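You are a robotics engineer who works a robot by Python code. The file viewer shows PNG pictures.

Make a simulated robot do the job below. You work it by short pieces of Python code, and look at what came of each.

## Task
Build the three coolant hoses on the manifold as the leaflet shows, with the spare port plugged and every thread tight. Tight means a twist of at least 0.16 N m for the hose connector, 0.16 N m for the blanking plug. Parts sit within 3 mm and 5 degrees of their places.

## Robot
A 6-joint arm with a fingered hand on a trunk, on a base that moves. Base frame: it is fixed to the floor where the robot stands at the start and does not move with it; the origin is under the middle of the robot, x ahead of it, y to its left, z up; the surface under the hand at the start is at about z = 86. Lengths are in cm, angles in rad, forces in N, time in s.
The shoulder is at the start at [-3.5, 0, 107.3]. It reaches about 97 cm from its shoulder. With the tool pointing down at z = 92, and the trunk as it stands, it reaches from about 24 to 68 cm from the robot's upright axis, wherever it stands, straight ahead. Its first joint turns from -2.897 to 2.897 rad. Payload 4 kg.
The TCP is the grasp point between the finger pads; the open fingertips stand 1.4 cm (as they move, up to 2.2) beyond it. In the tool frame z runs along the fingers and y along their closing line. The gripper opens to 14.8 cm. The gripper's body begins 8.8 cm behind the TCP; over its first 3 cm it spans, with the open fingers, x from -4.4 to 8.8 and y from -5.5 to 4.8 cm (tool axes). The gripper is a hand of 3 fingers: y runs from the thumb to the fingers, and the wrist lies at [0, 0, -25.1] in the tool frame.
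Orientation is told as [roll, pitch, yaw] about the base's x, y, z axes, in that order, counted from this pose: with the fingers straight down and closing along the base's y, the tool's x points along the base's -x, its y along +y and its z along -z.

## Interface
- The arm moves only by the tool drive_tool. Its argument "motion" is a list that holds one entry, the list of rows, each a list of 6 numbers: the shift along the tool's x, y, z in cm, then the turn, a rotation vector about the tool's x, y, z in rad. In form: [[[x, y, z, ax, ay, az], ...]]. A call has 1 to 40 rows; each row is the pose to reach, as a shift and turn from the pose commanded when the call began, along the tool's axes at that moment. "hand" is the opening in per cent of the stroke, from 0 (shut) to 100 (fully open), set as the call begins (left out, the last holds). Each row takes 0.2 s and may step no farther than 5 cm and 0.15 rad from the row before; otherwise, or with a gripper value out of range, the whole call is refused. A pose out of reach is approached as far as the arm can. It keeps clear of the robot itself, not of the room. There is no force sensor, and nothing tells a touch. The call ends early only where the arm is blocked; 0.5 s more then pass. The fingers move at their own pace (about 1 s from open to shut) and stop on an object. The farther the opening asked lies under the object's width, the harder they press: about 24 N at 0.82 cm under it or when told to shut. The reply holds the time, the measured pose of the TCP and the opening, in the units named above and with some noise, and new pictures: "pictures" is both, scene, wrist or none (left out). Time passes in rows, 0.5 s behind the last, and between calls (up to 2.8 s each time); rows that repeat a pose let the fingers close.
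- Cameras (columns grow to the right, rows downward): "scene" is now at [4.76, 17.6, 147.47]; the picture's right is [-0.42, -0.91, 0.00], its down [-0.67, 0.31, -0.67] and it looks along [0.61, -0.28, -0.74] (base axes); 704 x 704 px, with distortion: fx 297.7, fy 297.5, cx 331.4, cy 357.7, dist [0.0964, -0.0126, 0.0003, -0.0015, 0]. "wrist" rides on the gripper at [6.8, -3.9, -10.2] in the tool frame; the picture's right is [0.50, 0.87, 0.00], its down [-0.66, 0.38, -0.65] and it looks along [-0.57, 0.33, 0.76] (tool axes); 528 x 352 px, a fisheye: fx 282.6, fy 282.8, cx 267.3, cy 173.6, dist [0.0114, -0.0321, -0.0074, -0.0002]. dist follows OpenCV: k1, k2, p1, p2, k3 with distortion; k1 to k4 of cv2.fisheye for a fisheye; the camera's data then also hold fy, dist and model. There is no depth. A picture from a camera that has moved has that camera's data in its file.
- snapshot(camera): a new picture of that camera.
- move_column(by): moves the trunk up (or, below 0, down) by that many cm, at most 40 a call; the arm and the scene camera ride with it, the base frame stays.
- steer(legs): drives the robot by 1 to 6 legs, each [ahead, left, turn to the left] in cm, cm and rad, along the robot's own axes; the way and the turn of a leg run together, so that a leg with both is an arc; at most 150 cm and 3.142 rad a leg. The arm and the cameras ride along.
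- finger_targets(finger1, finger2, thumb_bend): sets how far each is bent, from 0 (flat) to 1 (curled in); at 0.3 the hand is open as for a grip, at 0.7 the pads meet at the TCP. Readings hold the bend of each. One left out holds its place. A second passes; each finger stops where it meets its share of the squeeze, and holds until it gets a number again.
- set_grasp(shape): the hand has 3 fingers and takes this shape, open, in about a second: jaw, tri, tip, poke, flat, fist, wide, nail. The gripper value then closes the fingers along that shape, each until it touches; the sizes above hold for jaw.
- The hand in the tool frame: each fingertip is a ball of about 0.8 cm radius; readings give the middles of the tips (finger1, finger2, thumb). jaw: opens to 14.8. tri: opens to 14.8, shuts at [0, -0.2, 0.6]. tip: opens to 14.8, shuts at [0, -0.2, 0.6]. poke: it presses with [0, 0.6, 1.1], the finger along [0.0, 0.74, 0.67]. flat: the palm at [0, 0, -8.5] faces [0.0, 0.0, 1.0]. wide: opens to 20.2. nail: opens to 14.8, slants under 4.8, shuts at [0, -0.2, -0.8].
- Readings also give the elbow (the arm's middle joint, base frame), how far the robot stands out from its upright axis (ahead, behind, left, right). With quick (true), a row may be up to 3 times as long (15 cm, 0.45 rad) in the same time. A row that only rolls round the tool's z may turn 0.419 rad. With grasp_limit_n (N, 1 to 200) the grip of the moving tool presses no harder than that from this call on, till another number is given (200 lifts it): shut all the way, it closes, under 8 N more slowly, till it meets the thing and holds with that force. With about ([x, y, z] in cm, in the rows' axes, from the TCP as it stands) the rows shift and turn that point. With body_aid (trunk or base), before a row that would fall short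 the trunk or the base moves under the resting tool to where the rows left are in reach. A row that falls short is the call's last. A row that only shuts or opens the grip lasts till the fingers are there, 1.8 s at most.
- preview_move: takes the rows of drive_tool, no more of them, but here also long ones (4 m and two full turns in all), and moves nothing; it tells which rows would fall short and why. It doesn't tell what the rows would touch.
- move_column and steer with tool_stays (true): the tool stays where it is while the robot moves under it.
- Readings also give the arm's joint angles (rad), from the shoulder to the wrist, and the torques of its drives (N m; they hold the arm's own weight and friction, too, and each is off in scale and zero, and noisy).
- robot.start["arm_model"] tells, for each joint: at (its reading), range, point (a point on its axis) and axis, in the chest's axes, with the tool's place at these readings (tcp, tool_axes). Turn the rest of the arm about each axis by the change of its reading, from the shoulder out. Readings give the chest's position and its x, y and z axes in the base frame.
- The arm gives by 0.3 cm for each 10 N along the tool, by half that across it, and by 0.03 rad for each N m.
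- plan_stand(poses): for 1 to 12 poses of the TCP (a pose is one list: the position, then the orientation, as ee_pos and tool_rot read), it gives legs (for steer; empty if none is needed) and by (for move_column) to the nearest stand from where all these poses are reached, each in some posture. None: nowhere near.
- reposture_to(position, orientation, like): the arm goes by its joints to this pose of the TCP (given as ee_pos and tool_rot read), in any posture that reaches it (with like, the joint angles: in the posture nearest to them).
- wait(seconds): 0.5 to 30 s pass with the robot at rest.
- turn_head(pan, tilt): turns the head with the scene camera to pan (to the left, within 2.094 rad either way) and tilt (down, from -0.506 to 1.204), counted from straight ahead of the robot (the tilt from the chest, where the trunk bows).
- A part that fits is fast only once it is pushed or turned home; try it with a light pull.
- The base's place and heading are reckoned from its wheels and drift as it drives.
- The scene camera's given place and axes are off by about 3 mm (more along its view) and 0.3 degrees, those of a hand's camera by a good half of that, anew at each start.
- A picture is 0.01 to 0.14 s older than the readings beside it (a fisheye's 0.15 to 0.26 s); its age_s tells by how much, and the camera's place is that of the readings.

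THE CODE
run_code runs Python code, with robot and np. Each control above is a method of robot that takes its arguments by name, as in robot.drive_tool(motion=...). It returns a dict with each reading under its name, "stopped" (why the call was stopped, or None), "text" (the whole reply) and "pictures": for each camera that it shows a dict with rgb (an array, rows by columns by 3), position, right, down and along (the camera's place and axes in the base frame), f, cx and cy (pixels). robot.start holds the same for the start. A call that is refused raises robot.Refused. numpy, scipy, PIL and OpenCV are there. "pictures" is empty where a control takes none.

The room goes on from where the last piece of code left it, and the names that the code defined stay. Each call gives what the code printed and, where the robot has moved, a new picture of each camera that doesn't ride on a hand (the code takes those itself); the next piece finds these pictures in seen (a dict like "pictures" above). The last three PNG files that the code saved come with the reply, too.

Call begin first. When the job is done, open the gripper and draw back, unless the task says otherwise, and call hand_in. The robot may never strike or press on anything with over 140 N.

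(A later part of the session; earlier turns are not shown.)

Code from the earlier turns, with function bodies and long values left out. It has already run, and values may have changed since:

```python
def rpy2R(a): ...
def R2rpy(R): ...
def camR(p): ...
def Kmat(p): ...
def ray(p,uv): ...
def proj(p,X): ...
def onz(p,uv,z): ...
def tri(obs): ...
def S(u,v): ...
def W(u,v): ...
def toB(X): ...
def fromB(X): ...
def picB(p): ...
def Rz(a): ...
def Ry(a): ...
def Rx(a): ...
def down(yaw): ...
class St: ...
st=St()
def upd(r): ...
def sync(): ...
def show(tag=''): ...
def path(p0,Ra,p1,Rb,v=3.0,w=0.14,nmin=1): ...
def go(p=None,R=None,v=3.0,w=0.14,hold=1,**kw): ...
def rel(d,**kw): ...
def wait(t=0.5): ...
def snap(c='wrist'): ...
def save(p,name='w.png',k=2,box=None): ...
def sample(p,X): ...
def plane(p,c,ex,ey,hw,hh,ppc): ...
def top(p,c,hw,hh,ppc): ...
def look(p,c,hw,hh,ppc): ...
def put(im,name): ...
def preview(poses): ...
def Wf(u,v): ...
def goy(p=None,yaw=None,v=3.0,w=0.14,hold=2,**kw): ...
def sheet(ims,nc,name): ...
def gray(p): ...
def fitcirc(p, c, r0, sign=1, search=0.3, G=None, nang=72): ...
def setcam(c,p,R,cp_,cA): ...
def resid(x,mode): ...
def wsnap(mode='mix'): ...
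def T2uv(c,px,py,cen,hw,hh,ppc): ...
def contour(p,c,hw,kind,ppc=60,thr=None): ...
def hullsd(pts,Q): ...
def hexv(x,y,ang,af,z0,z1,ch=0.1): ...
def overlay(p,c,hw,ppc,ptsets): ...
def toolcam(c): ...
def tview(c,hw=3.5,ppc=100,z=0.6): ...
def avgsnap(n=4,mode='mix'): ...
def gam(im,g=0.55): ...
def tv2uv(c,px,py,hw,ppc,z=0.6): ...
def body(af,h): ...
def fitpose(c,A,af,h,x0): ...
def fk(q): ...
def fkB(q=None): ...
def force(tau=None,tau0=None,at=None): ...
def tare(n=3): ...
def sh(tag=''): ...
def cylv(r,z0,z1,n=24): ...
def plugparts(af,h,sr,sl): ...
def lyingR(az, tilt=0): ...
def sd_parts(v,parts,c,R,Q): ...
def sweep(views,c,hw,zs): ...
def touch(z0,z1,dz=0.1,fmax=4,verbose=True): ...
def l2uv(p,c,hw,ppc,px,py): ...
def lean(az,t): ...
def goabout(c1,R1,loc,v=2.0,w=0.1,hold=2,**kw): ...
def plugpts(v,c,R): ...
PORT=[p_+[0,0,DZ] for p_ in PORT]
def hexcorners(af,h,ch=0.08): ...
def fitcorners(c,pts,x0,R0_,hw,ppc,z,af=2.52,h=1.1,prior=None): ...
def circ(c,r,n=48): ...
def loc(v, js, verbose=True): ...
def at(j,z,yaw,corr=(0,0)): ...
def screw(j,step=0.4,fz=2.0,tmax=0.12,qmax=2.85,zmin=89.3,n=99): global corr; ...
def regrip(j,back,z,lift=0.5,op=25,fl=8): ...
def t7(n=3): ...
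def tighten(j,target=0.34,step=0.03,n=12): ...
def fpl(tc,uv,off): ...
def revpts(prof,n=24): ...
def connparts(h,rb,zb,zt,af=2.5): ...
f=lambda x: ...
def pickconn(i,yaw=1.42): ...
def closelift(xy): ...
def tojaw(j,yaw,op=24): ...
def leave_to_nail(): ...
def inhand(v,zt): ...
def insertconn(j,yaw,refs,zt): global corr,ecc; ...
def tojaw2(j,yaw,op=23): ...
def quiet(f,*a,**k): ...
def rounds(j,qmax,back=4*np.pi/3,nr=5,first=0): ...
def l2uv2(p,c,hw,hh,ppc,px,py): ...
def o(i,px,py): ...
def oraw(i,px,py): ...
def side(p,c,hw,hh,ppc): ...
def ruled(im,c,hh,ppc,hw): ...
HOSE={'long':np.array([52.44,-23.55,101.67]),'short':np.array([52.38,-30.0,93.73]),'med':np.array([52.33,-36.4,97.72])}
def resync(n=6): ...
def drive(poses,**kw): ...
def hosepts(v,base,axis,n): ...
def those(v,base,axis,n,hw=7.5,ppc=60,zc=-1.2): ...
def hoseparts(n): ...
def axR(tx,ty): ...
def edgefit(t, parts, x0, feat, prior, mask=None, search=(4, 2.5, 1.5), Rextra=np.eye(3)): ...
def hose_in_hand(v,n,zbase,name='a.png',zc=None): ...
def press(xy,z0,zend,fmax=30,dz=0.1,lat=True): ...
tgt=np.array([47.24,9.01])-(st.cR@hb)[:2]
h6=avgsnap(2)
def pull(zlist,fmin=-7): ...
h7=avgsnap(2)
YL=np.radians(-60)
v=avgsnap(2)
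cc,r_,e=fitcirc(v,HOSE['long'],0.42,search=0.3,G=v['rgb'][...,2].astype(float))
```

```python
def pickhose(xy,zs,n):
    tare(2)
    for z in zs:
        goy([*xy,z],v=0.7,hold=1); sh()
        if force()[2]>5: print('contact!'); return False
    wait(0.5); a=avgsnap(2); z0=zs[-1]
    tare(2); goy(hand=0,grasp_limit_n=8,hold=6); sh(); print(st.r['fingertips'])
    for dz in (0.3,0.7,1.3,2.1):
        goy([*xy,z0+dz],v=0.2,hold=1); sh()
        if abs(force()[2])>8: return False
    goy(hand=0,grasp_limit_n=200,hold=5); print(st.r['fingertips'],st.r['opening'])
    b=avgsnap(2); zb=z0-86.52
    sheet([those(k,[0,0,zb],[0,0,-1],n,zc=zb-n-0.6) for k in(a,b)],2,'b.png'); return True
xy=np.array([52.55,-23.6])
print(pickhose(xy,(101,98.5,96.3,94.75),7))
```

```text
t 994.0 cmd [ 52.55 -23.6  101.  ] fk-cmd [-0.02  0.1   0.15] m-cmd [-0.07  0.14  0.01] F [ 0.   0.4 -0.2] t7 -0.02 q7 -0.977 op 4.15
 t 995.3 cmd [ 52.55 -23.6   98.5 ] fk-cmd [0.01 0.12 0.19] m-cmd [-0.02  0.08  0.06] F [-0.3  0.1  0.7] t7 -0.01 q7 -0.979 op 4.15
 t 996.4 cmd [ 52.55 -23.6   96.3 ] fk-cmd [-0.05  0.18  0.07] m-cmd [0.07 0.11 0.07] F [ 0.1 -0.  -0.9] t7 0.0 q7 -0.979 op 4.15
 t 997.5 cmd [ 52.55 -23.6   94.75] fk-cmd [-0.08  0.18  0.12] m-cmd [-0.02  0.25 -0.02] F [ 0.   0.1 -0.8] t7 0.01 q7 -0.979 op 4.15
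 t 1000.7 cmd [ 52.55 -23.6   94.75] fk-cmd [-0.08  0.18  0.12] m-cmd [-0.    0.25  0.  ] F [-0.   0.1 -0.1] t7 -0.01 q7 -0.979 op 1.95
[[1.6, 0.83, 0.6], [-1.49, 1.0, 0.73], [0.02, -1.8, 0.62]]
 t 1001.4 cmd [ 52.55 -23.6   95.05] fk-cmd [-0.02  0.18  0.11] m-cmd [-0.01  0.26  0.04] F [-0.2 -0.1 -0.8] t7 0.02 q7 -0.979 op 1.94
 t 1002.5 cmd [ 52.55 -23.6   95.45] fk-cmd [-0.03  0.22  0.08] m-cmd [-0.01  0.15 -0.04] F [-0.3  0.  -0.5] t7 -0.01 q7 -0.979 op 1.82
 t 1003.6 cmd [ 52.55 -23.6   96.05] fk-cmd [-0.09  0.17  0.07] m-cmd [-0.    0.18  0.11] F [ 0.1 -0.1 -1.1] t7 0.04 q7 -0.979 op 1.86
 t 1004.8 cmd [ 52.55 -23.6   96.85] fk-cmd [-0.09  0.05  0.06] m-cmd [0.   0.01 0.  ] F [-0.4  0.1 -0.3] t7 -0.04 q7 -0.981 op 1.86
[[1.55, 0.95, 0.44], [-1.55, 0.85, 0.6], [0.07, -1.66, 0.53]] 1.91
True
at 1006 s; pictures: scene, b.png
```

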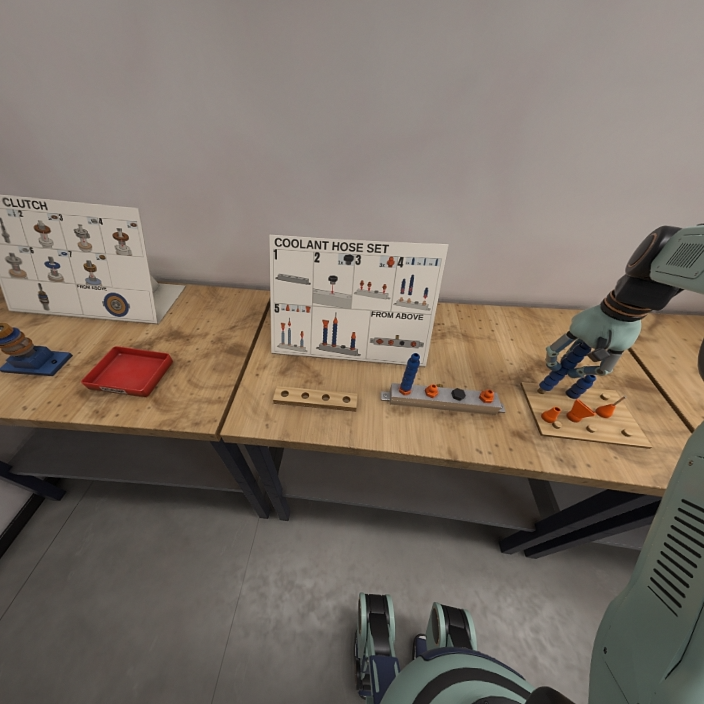

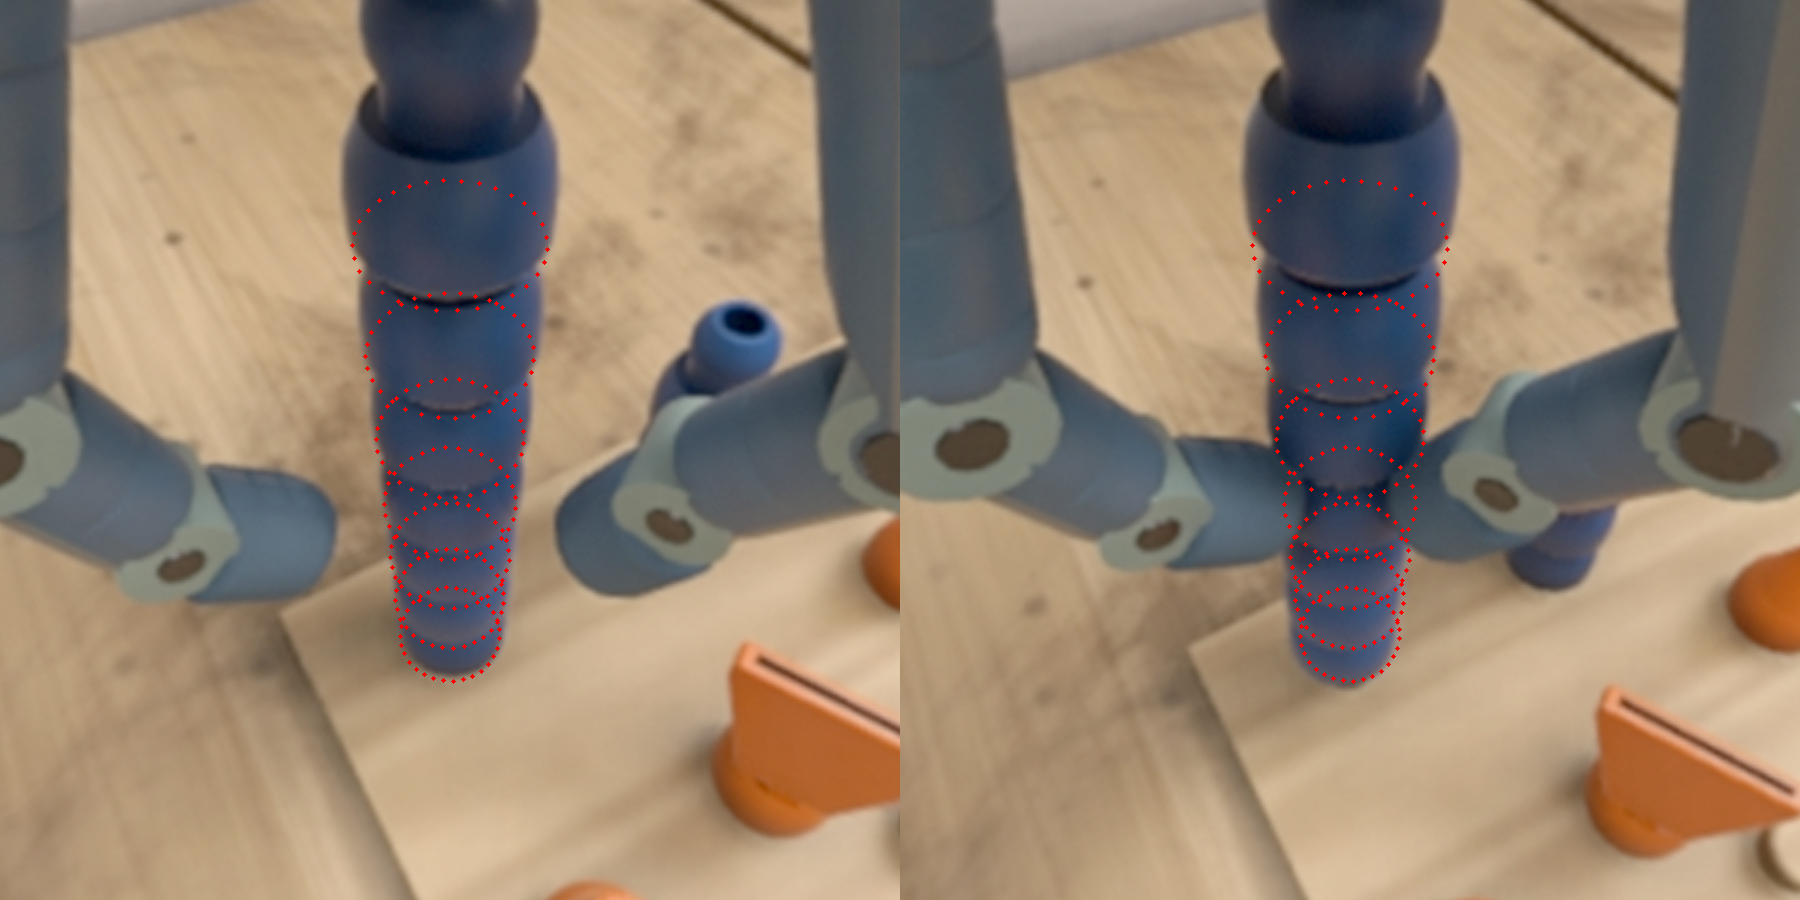

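```python
goy([*xy,107],v=1.5,hold=0)
goy([47.2,-8,107],0.0,v=2.0,hold=0); goy([*PORT[1][:2],107],v=2.0,hold=0); goy([*PORT[1][:2],104.5],v=1.0,hold=5); sh(); print(st.r['fingertips'])
h3=avgsnap(3); hb,ha=hose_in_hand(h3,7,8.1)
print(fitcirc(h3,PORT[1]+[0,0,2.77],0.43,search=0.25),fitcirc(h3,PORT[3]+[0,0,2.77],0.43,search=0.25))
save(h3,'w.png')
```

```text
t 1014.0 cmd [ 47.2    3.04 104.5 ] fk-cmd [-0.18  0.16  0.24] m-cmd [-0.06  0.23  0.16] F [-0.7 -0.7  5.3] t7 0.0 q7 -1.501 op 1.91
[[1.48, 0.84, 0.52], [-1.43, 0.94, 0.59], [0.07, -1.66, 0.53]]
base in tool [0.27 0.02 7.87] axis [-0.013 -0.004 -1.   ] rms 0.43 158
(array([47.322,  2.863, 91.97 ]), np.float64(0.3985061329746735), np.float64(0.010293497220037173)) (array([47.269, -9.026, 91.97 ]), np.float64(0.4121669992349502), np.float64(0.007384185446790281))
at 1014 s; pictures: scene, a.png, w.png
```

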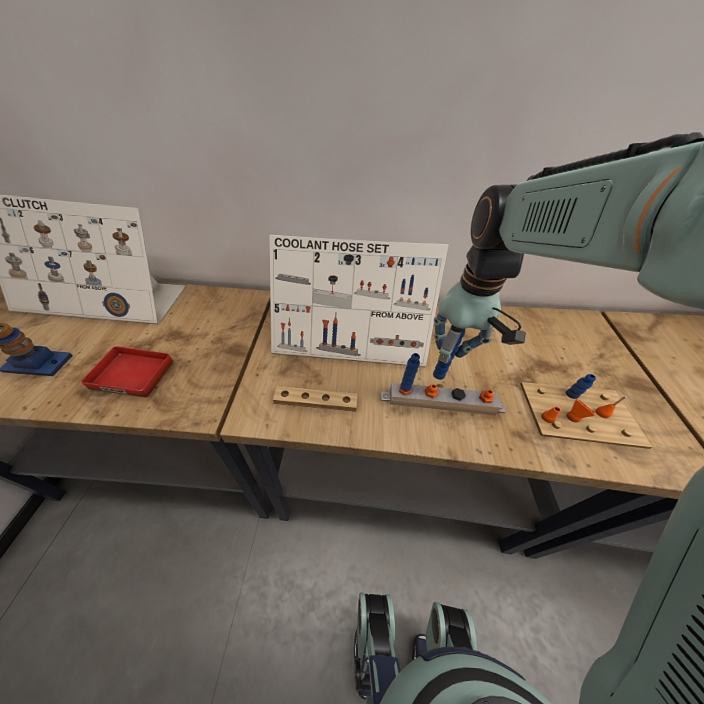

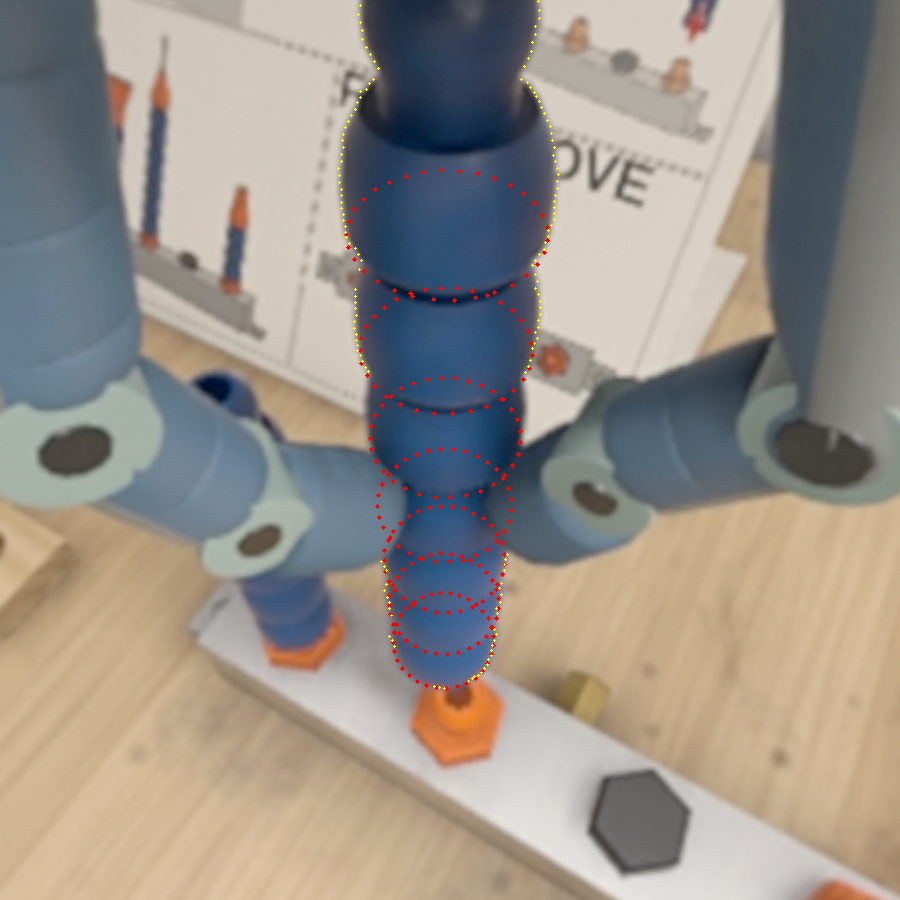

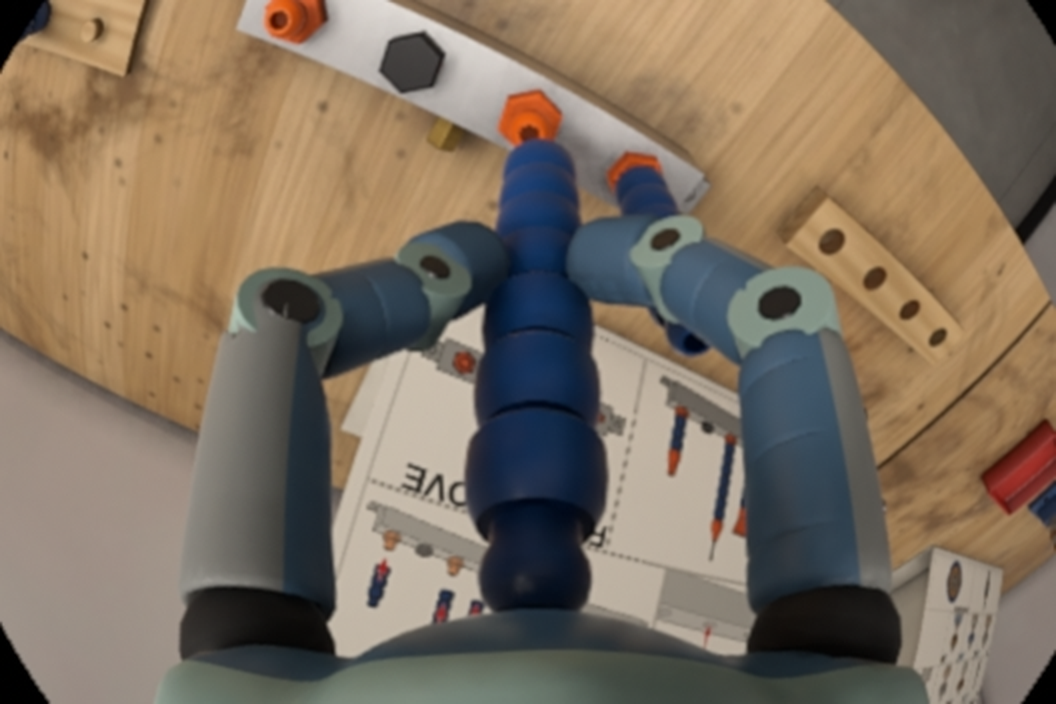

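```python
tgt=np.array([47.27,2.92])-(st.cR@hb)[:2]
goy([*tgt,100.8],v=0.6,hold=0); goy([*tgt,100.4],v=0.2,hold=4); tare(3); sh()
h4=avgsnap(3); hb,ha=hose_in_hand(h4,7,8.05)
print('foot',st.cp+st.R@hb, fitcirc(h4,PORT[3]+[0,0,2.77],0.43,search=0.25))
def hexfit(v,c,ang,z0=89.2,h=1.0):
    return [(proj(v,hexv(c[0],c[1],ang,2.5,z0,z0+h)),(0,255,0))]
h4g=dict(h4); h4g['rgb']=gam(h4['rgb'],0.7)
put(overlay(h4g,PORT[1]+[0,0,2],3,130,hexfit(h4,[47.27,2.92],0.2)+[(proj(h4,circ(st.cp+st.R@hb,1.2)),(255,0,0))]),'b.png')
```

```text
t 1018.6 cmd [ 47.54   2.9  100.4 ] fk-cmd [-0.05  0.12  0.14] m-cmd [ 0.03  0.02 -0.02] F [-0.1 -0.  -0. ] t7 -0.05 q7 -1.504 op 1.91
base in tool [ 0.25 -0.    7.87] axis [-0.011 -0.001 -1.   ] rms 0.44 151
foot [47.312  2.926 92.526] (array([47.177, -9.051, 91.97 ]), np.float64(0.41727158165748107), np.float64(0.006803090779823304))
at 1019 s; pictures: scene, a.png, b.png
```

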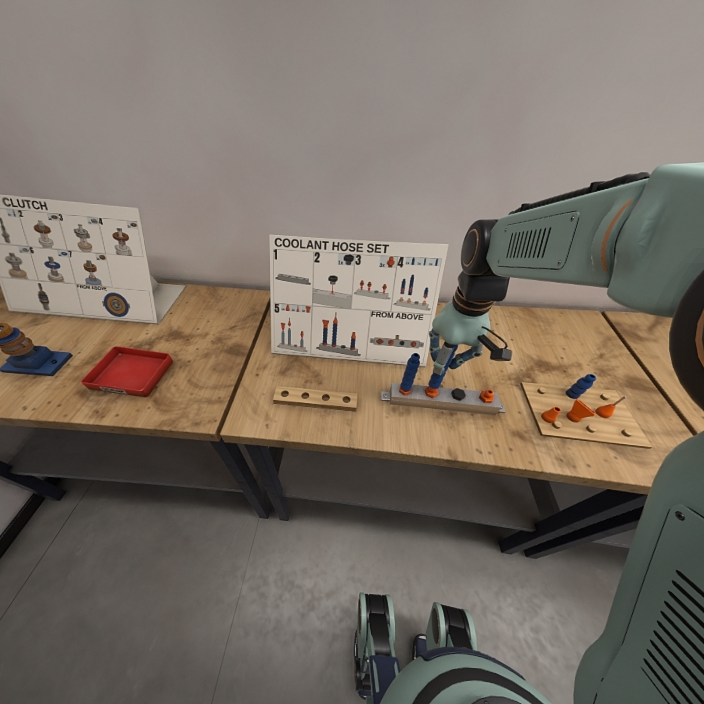

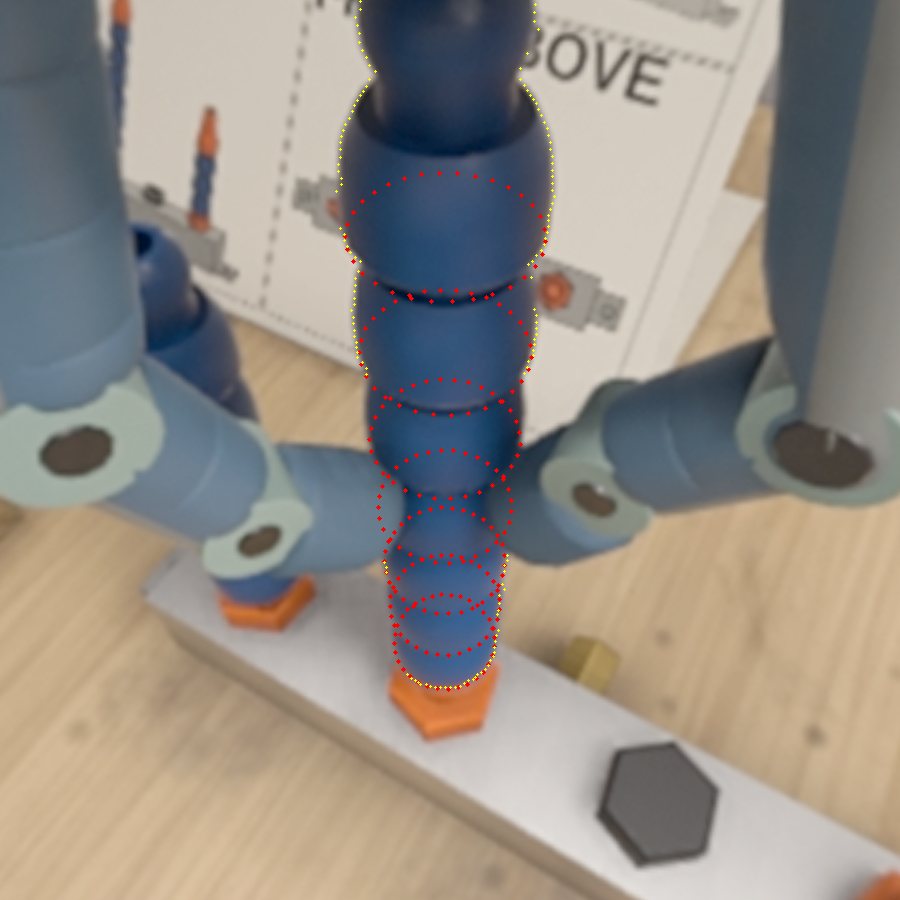

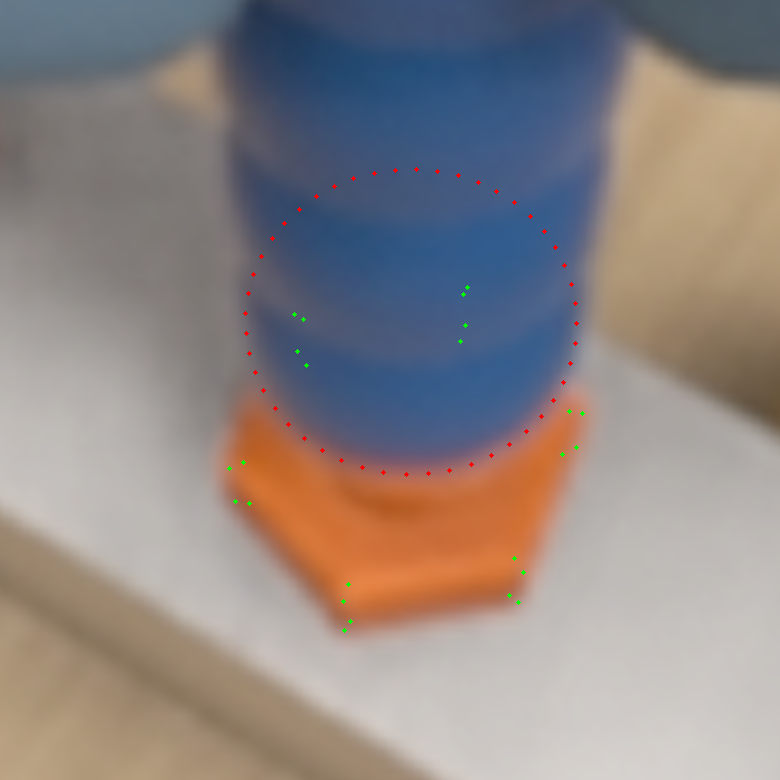

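```python
tgt=tgt+[-0.04,0]
goy([*tgt,99.9],v=0.2,hold=0)
T=press(tgt,99.9,98.5,fmax=10)
if T[-1][1]<99.25:
    T=press(st.cp[:2],st.cp[2],97.3,fmax=27,dz=0.2)
    zz=T[0][1]-0.05
    h5=avgsnap(2)
    go([*tgt,zz-0.8],v=0.2,hold=0); pull(zz+np.array([-0.4,-0.15,0,0.1,0.2,0.3,0.4,0.5]))
wait(0.5); h6=avgsnap(2); hose_in_hand(h6,7,8.0)
sheet([gam(tview(k,3,130,z=8),0.7) for k in(h5,h6)],2,'b.png')
```

```text
z 99.80 fkz 99.97 mz 100.06 dxy [-0.04  0.13] F [ 0.1 -0.2 -0.3] op 1.91 tipz [0.52, 0.59, 0.48]
z 99.70 fkz 99.81 mz 99.78 dxy [-0.08  0.12] F [ 0.  -0.  -0.6] op 1.91 tipz [0.51, 0.59, 0.48]
z 99.60 fkz 99.64 mz 99.45 dxy [-0.1   0.13] F [ 0.1  0.1 -0.6] op 1.91 tipz [0.51, 0.59, 0.48]
z 99.50 fkz 99.54 mz 99.39 dxy [-0.06  0.03] F [-0.  -0.1 -0.6] op 1.91 tipz [0.51, 0.59, 0.48]
z 99.40 fkz 99.43 mz 99.42 dxy [-0.08  0.03] F [-0.3 -0.  -0. ] op 1.92 tipz [0.51, 0.59, 0.48]
z 99.30 fkz 99.48 mz 99.42 dxy [-0.07  0.03] F [-0.5  0.1 -0.3] op 1.92 tipz [0.51, 0.59, 0.48]
z 99.20 fkz 99.29 mz 99.20 dxy [-0.03  0.03] F [-0.2  0.  -0.3] op 1.91 tipz [0.51, 0.59, 0.48]
z 99.10 fkz 99.23 mz 99.10 dxy [-0.04  0.03] F [-0.3 -0.1 -0.8] op 1.86 tipz [0.51, 0.59, 0.48]
z 99.00 fkz 99.23 mz 99.10 dxy [-0.04  0.03] F [-0.3 -0.3 -0.4] op 1.85 tipz [0.51, 0.59, 0.65]
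z 98.90 fkz 99.07 mz 99.04 dxy [-0.09  0.03] F [-0.4 -0.2 -0.4] op 1.81 tipz [0.51, 0.59, 0.65]
z 98.80 fkz 98.90 mz 98.88 dxy [-0.08  0.03] F [-0.5 -0.  -0.2] op 1.88 tipz [0.51, 0.59, 0.52]
z 98.70 fkz 98.88 mz 98.84 dxy [-0.09  0.03] F [-0.4  0.2  2.1] op 1.88 tipz [0.51, 0.59, 0.52]
z 98.60 fkz 98.88 mz 98.83 dxy [-0.04  0.03] F [-0.3 -0.   3. ] op 1.88 tipz [0.51, 0.59, 0.52]
z 98.50 fkz 98.94 mz 98.80 dxy [-0.11  0.03] F [-2.  -0.2  7.2] op 1.89 tipz [0.51, 0.59, 0.52]
z 98.40 fkz 98.85 mz 98.79 dxy [-0.06  0.14] F [-2.2 -0.9  9.9] op 1.9 tipz [0.51, 0.59, 0.52]
z 98.20 fkz 98.87 mz 98.75 dxy [0.01 0.14] F [-2.4 -0.6 13.4] op 1.97 tipz [0.51, 0.52, 0.52]
z 98.00 fkz 98.81 mz 98.91 dxy [-0.02  0.12] F [-2.5 -2.2 16.5] op 1.98 tipz [0.51, 0.52, 0.52]
z 97.80 fkz 98.76 mz 98.88 dxy [0.02 0.04] F [-3.  -0.5 21.2] op 2.01 tipz [0.51, 0.52, 0.52]
z 97.60 fkz 98.75 mz 98.86 dxy [0.08 0.06] F [-2.2 -0.6 24.8] op 2.02 tipz [0.51, 0.52, 0.52]
z 97.40 fkz 98.73 mz 98.69 dxy [0.05 0.05] F [-0.8 -0.4 29.7] op 2.02 tipz [0.51, 0.52, 0.52]
z 98.42 fkz 98.86 mz 98.79 dxy [-0.12  0.03] F [-5.5 -0.9  8.8] op 2.0
z 98.67 fkz 98.91 mz 98.72 dxy [-0.09  0.03] F [-4.9 -0.5  3.7] op 2.0
z 98.82 fkz 98.90 mz 98.74 dxy [-0.12  0.03] F [-4.8 -0.5  1.2] op 1.99
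z 98.92 fkz 98.89 mz 98.75 dxy [-0.12  0.13] F [-4.8 -0.5 -0.8] op 1.96
z 99.02 fkz 98.92 mz 98.77 dxy [-0.19  0.13] F [-2.5 -0.3 -4.8] op 1.95
z 99.12 fkz 98.98 mz 98.83 dxy [-0.16  0.13] F [-4.4 -0.6 -5.6] op 1.93
z 99.22 fkz 98.91 mz 98.84 dxy [-0.19  0.13] F [-2.7 -0.1 -6.1] op 1.93
z 99.32 fkz 99.01 mz 98.85 dxy [-0.17  0.13] F [-4.  -0.5 -7.7] op 1.92
base in tool [0.19 0.01 7.88] axis [ 0.007  0.    -1.   ] rms 0.32 140
at 1042 s; pictures: scene, a.png, b.png
```

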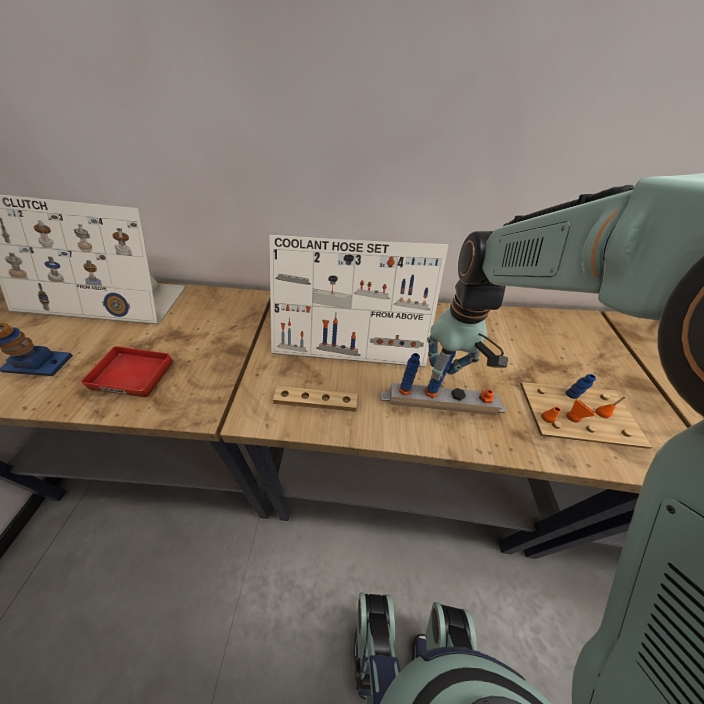

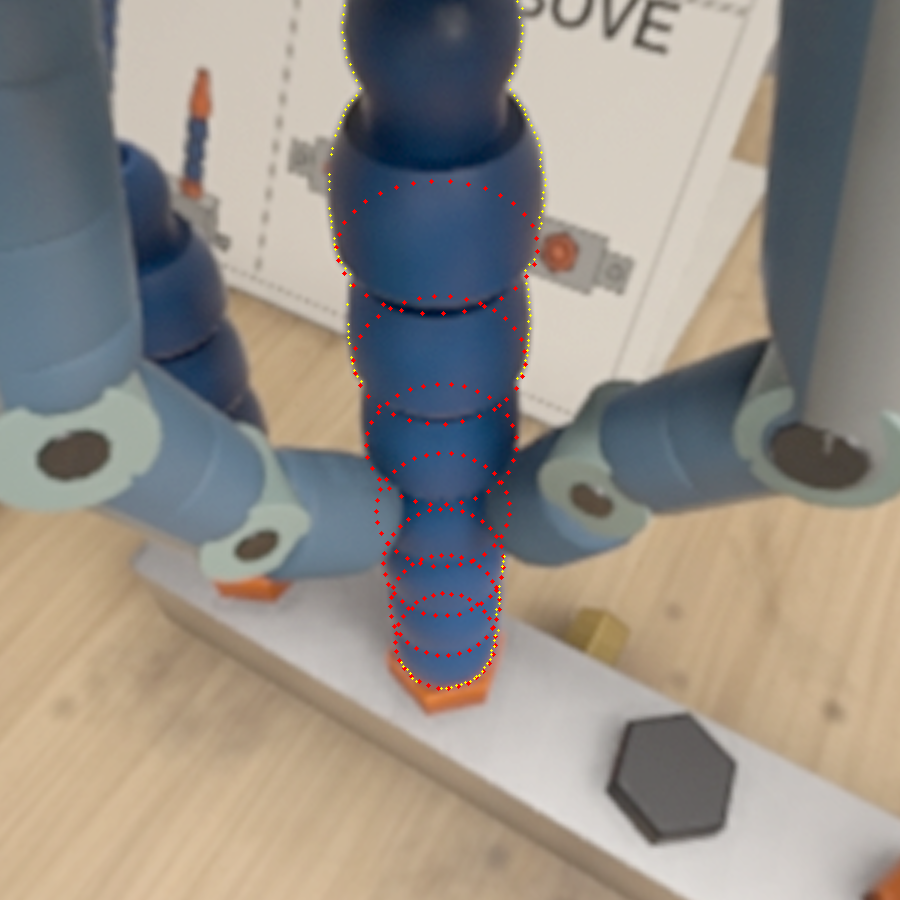

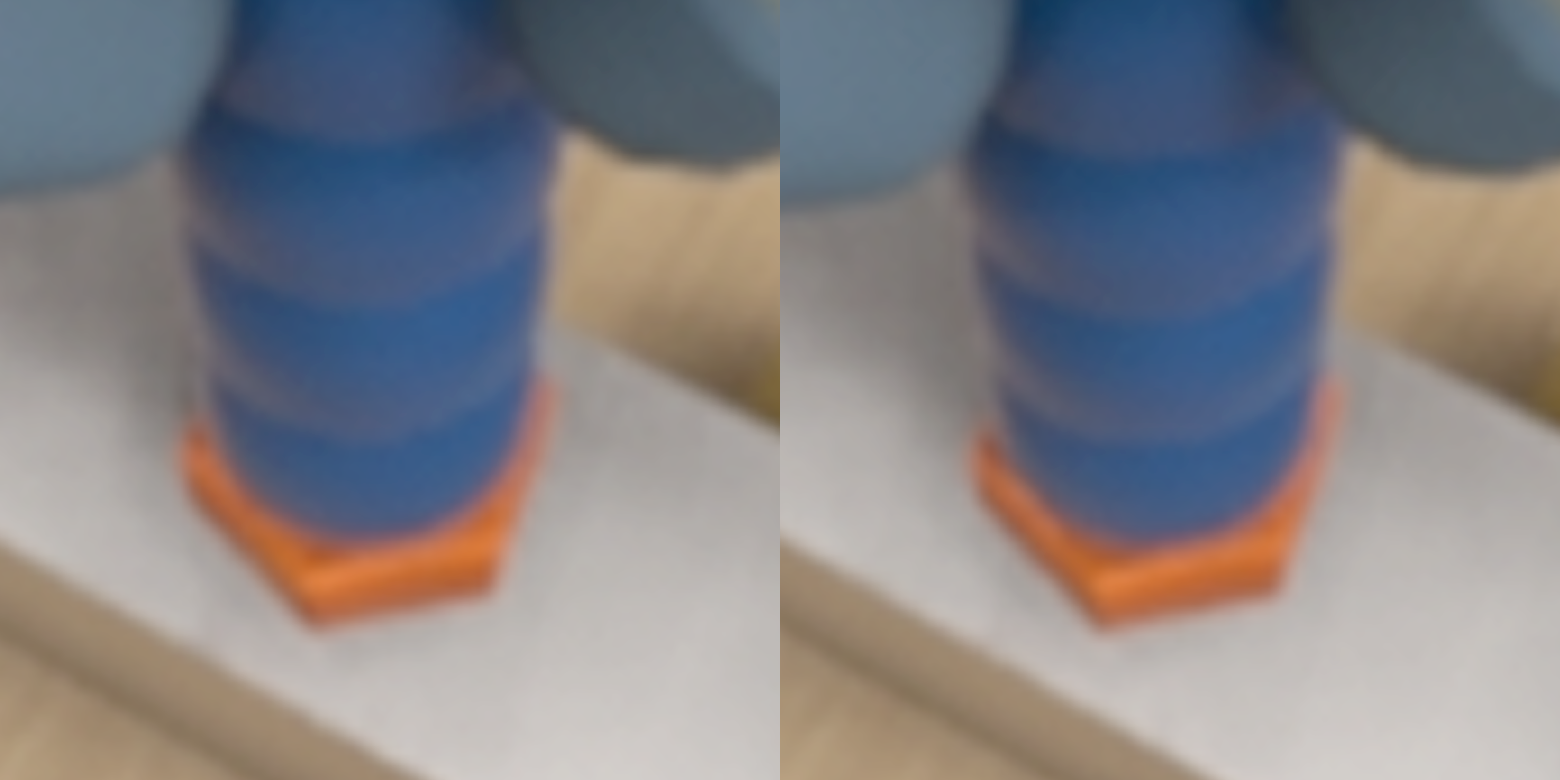

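```python
go([st.cp[0]-0.15,st.cp[1],98.85],hold=1); sh(); goy(hand=28,hold=4); sh()
goy([*st.cp[:2],110],v=1.2,hold=4); v=avgsnap(2)
print('top of long',fitcirc(v,PORT[1]+[0,-0.1,16.8],0.42,search=0.3,G=v['rgb'][...,2].astype(float)))
print('top of medium',fitcirc(v,PORT[0]+[0,-0.1,12.8],0.42,search=0.3,G=v['rgb'][...,2].astype(float)))
YS=np.radians(-30)
goy([50,-15,110],YS,hold=0); goy([*HOSE['short'][:2],102],YS,hold=0)
goy([*HOSE['short'][:2],97],YS,v=1.5,hold=5); sh(); v=avgsnap(2)
cc,r_,e=fitcirc(v,HOSE['short'],0.42,search=0.3,G=v['rgb'][...,2].astype(float)); print(cc,r_,e)
put(overlay(v,HOSE['short']+[0,0,-2],7,65,[(proj(v,circ(cc,r_)),(0,255,0)),(proj(v,circ([*cc[:2],86.52],1.2)),(255,0,0))]),'a.png')
```

```text
t 1043.0 cmd [47.35  2.9  98.85] fk-cmd [-0.04  0.13  0.02] m-cmd [ 0.04  0.12 -0.05] F [-2.9 -0.2  0.6] t7 -0.01 q7 -1.504 op 1.94
 t 1044.8 cmd [47.35  2.9  98.85] fk-cmd [0.11 0.14 0.12] m-cmd [0.18 0.15 0.  ] F [ 0.1 -0.1  0.2] t7 -0.03 q7 -1.506 op 4.24
top of long (array([ 47.325,   3.075, 106.   ]), np.float64(0.48541358709514365), np.float64(0.03406126532448594))
top of medium (array([ 47.419,   8.933, 102.   ]), np.float64(0.5244406704894355), np.float64(0.024399102400968698))
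 t 1053.1 cmd [ 52.38 -30.    97.  ] fk-cmd [-0.01  0.21  0.16] m-cmd [0.05 0.17 0.02] F [ 0.8  0.2 -6.7] t7 0.02 q7 -1.593 op 4.23
[ 52.513 -30.109  93.73 ] 0.41570143037350576 0.008324469938833397
at 1053 s; pictures: scene, a.png
```

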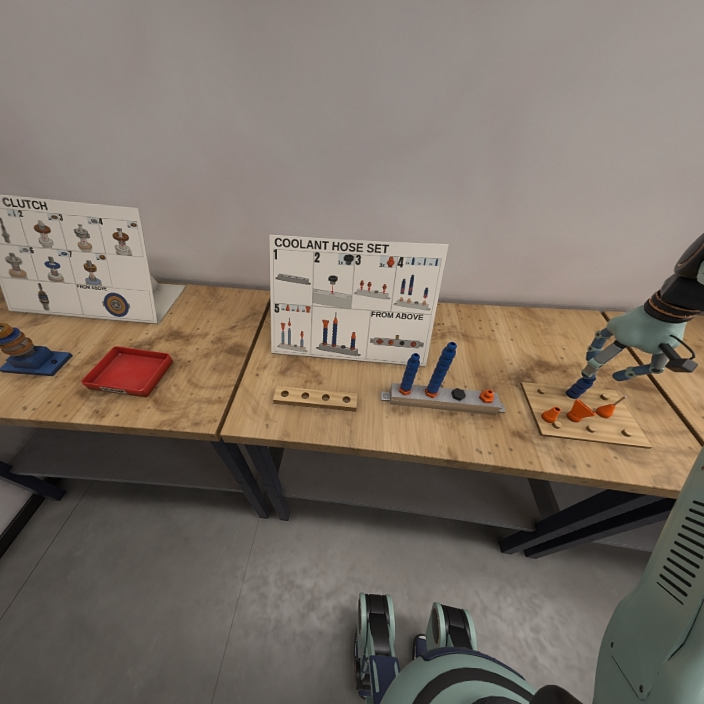

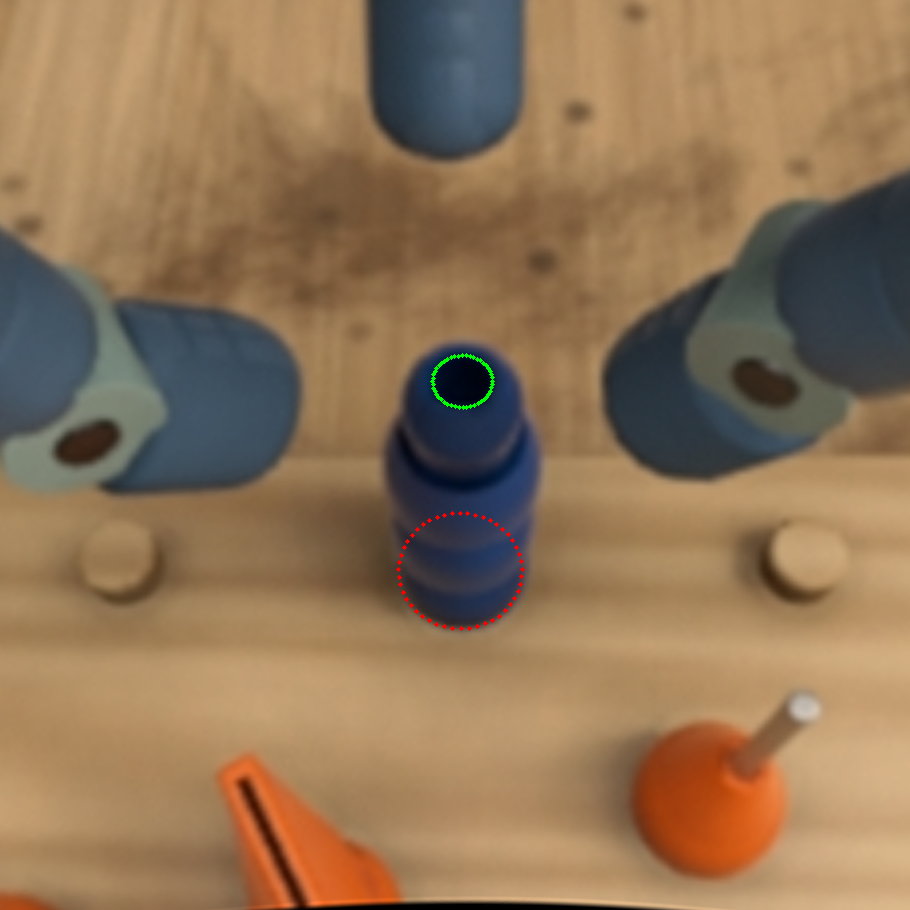

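```python
xy=np.array([52.49,-30.1]); goy([*xy,96.5],np.radians(-25),hold=1)
ok=pickhose(xy,(94.5,92.4,90.75),3); print(ok)
if ok:
    goy([*xy,101],v=1.5,hold=0)
    goy([47.2,-14,101],YS,v=2.0,hold=0); goy([47.17,-9.05,100.5],v=1.5,hold=0); goy([47.17,-9.05,100],v=1.0,hold=5); sh(); print(st.r['fingertips'])
    h3=avgsnap(3); hb,ha=hose_in_hand(h3,3,4.15)
    cc,r_,e=fitcirc(h3,PORT[3]+[0,-0.1,2.77],0.43,search=0.25); print(cc,r_,e)
```

```text
t 1055.2 cmd [ 52.49 -30.1   94.5 ] fk-cmd [-0.07  0.1  -0.01] m-cmd [ 0.09  0.11 -0.08] F [-0.   0.1  0.5] t7 -0.03 q7 -1.681 op 4.23
 t 1056.1 cmd [ 52.49 -30.1   92.4 ] fk-cmd [-0.03  0.2   0.11] m-cmd [0.09 0.06 0.04] F [-0.1  0.2  0.8] t7 0.01 q7 -1.682 op 4.23
 t 1056.9 cmd [ 52.49 -30.1   90.75] fk-cmd [-0.02  0.16  0.1 ] m-cmd [-0.04 -0.02  0.04] F [ 0.  -0.   0.8] t7 -0.03 q7 -1.682 op 4.23
 t 1060.5 cmd [ 52.49 -30.1   90.75] fk-cmd [0.   0.16 0.2 ] m-cmd [-0.05 -0.03  0.06] F [-0.  -0.1 -0.1] t7 -0.02 q7 -1.682 op 2.15
[[1.62, 0.92, 0.46], [-1.39, 0.76, 0.57], [-0.04, -1.85, 0.59]]
 t 1061.5 cmd [ 52.49 -30.1   91.05] fk-cmd [-0.06  0.18 -0.01] m-cmd [-0.05  0.14 -0.12] F [ 0.  -0.   0.3] t7 0.0 q7 -1.682 op 2.27
 t 1062.3 cmd [ 52.49 -30.1   91.45] fk-cmd [-0.08  0.24  0.06] m-cmd [-0.1   0.21 -0.07] F [0.4 0.1 0.2] t7 -0.05 q7 -1.682 op 2.3
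 t 1063.2 cmd [ 52.49 -30.1   92.05] fk-cmd [-0.05  0.16  0.11] m-cmd [-0.05  0.03 -0.06] F [ 0.2 -0.1  0.2] t7 -0.04 q7 -1.682 op 2.3
 t 1064.3 cmd [ 52.49 -30.1   92.85] fk-cmd [0.01 0.07 0.12] m-cmd [-0.14  0.09  0.04] F [ 0.   0.  -0.2] t7 0.02 q7 -1.682 op 2.3
[[1.49, 0.9, 0.38], [-1.39, 0.8, 0.46], [0.04, -1.77, 0.55]] 2.3
True
 t 1072.0 cmd [ 47.17  -9.05 100.  ] fk-cmd [-0.07  0.12  0.09] m-cmd [-0.09  0.05  0.14] F [-0.9 -0.3  7.4] t7 0.01 q7 -1.26 op 2.3
[[1.59, 0.86, 0.42], [-1.39, 0.8, 0.46], [0.04, -1.77, 0.55]]
base in tool [0.19 0.01 4.11] axis [-0.037  0.002 -0.999] rms 0.42 75
[47.217 -9.052 91.97 ] 0.4181508724051101 0.0083438165961237
at 1072 s; pictures: scene, b.png, a.png
```

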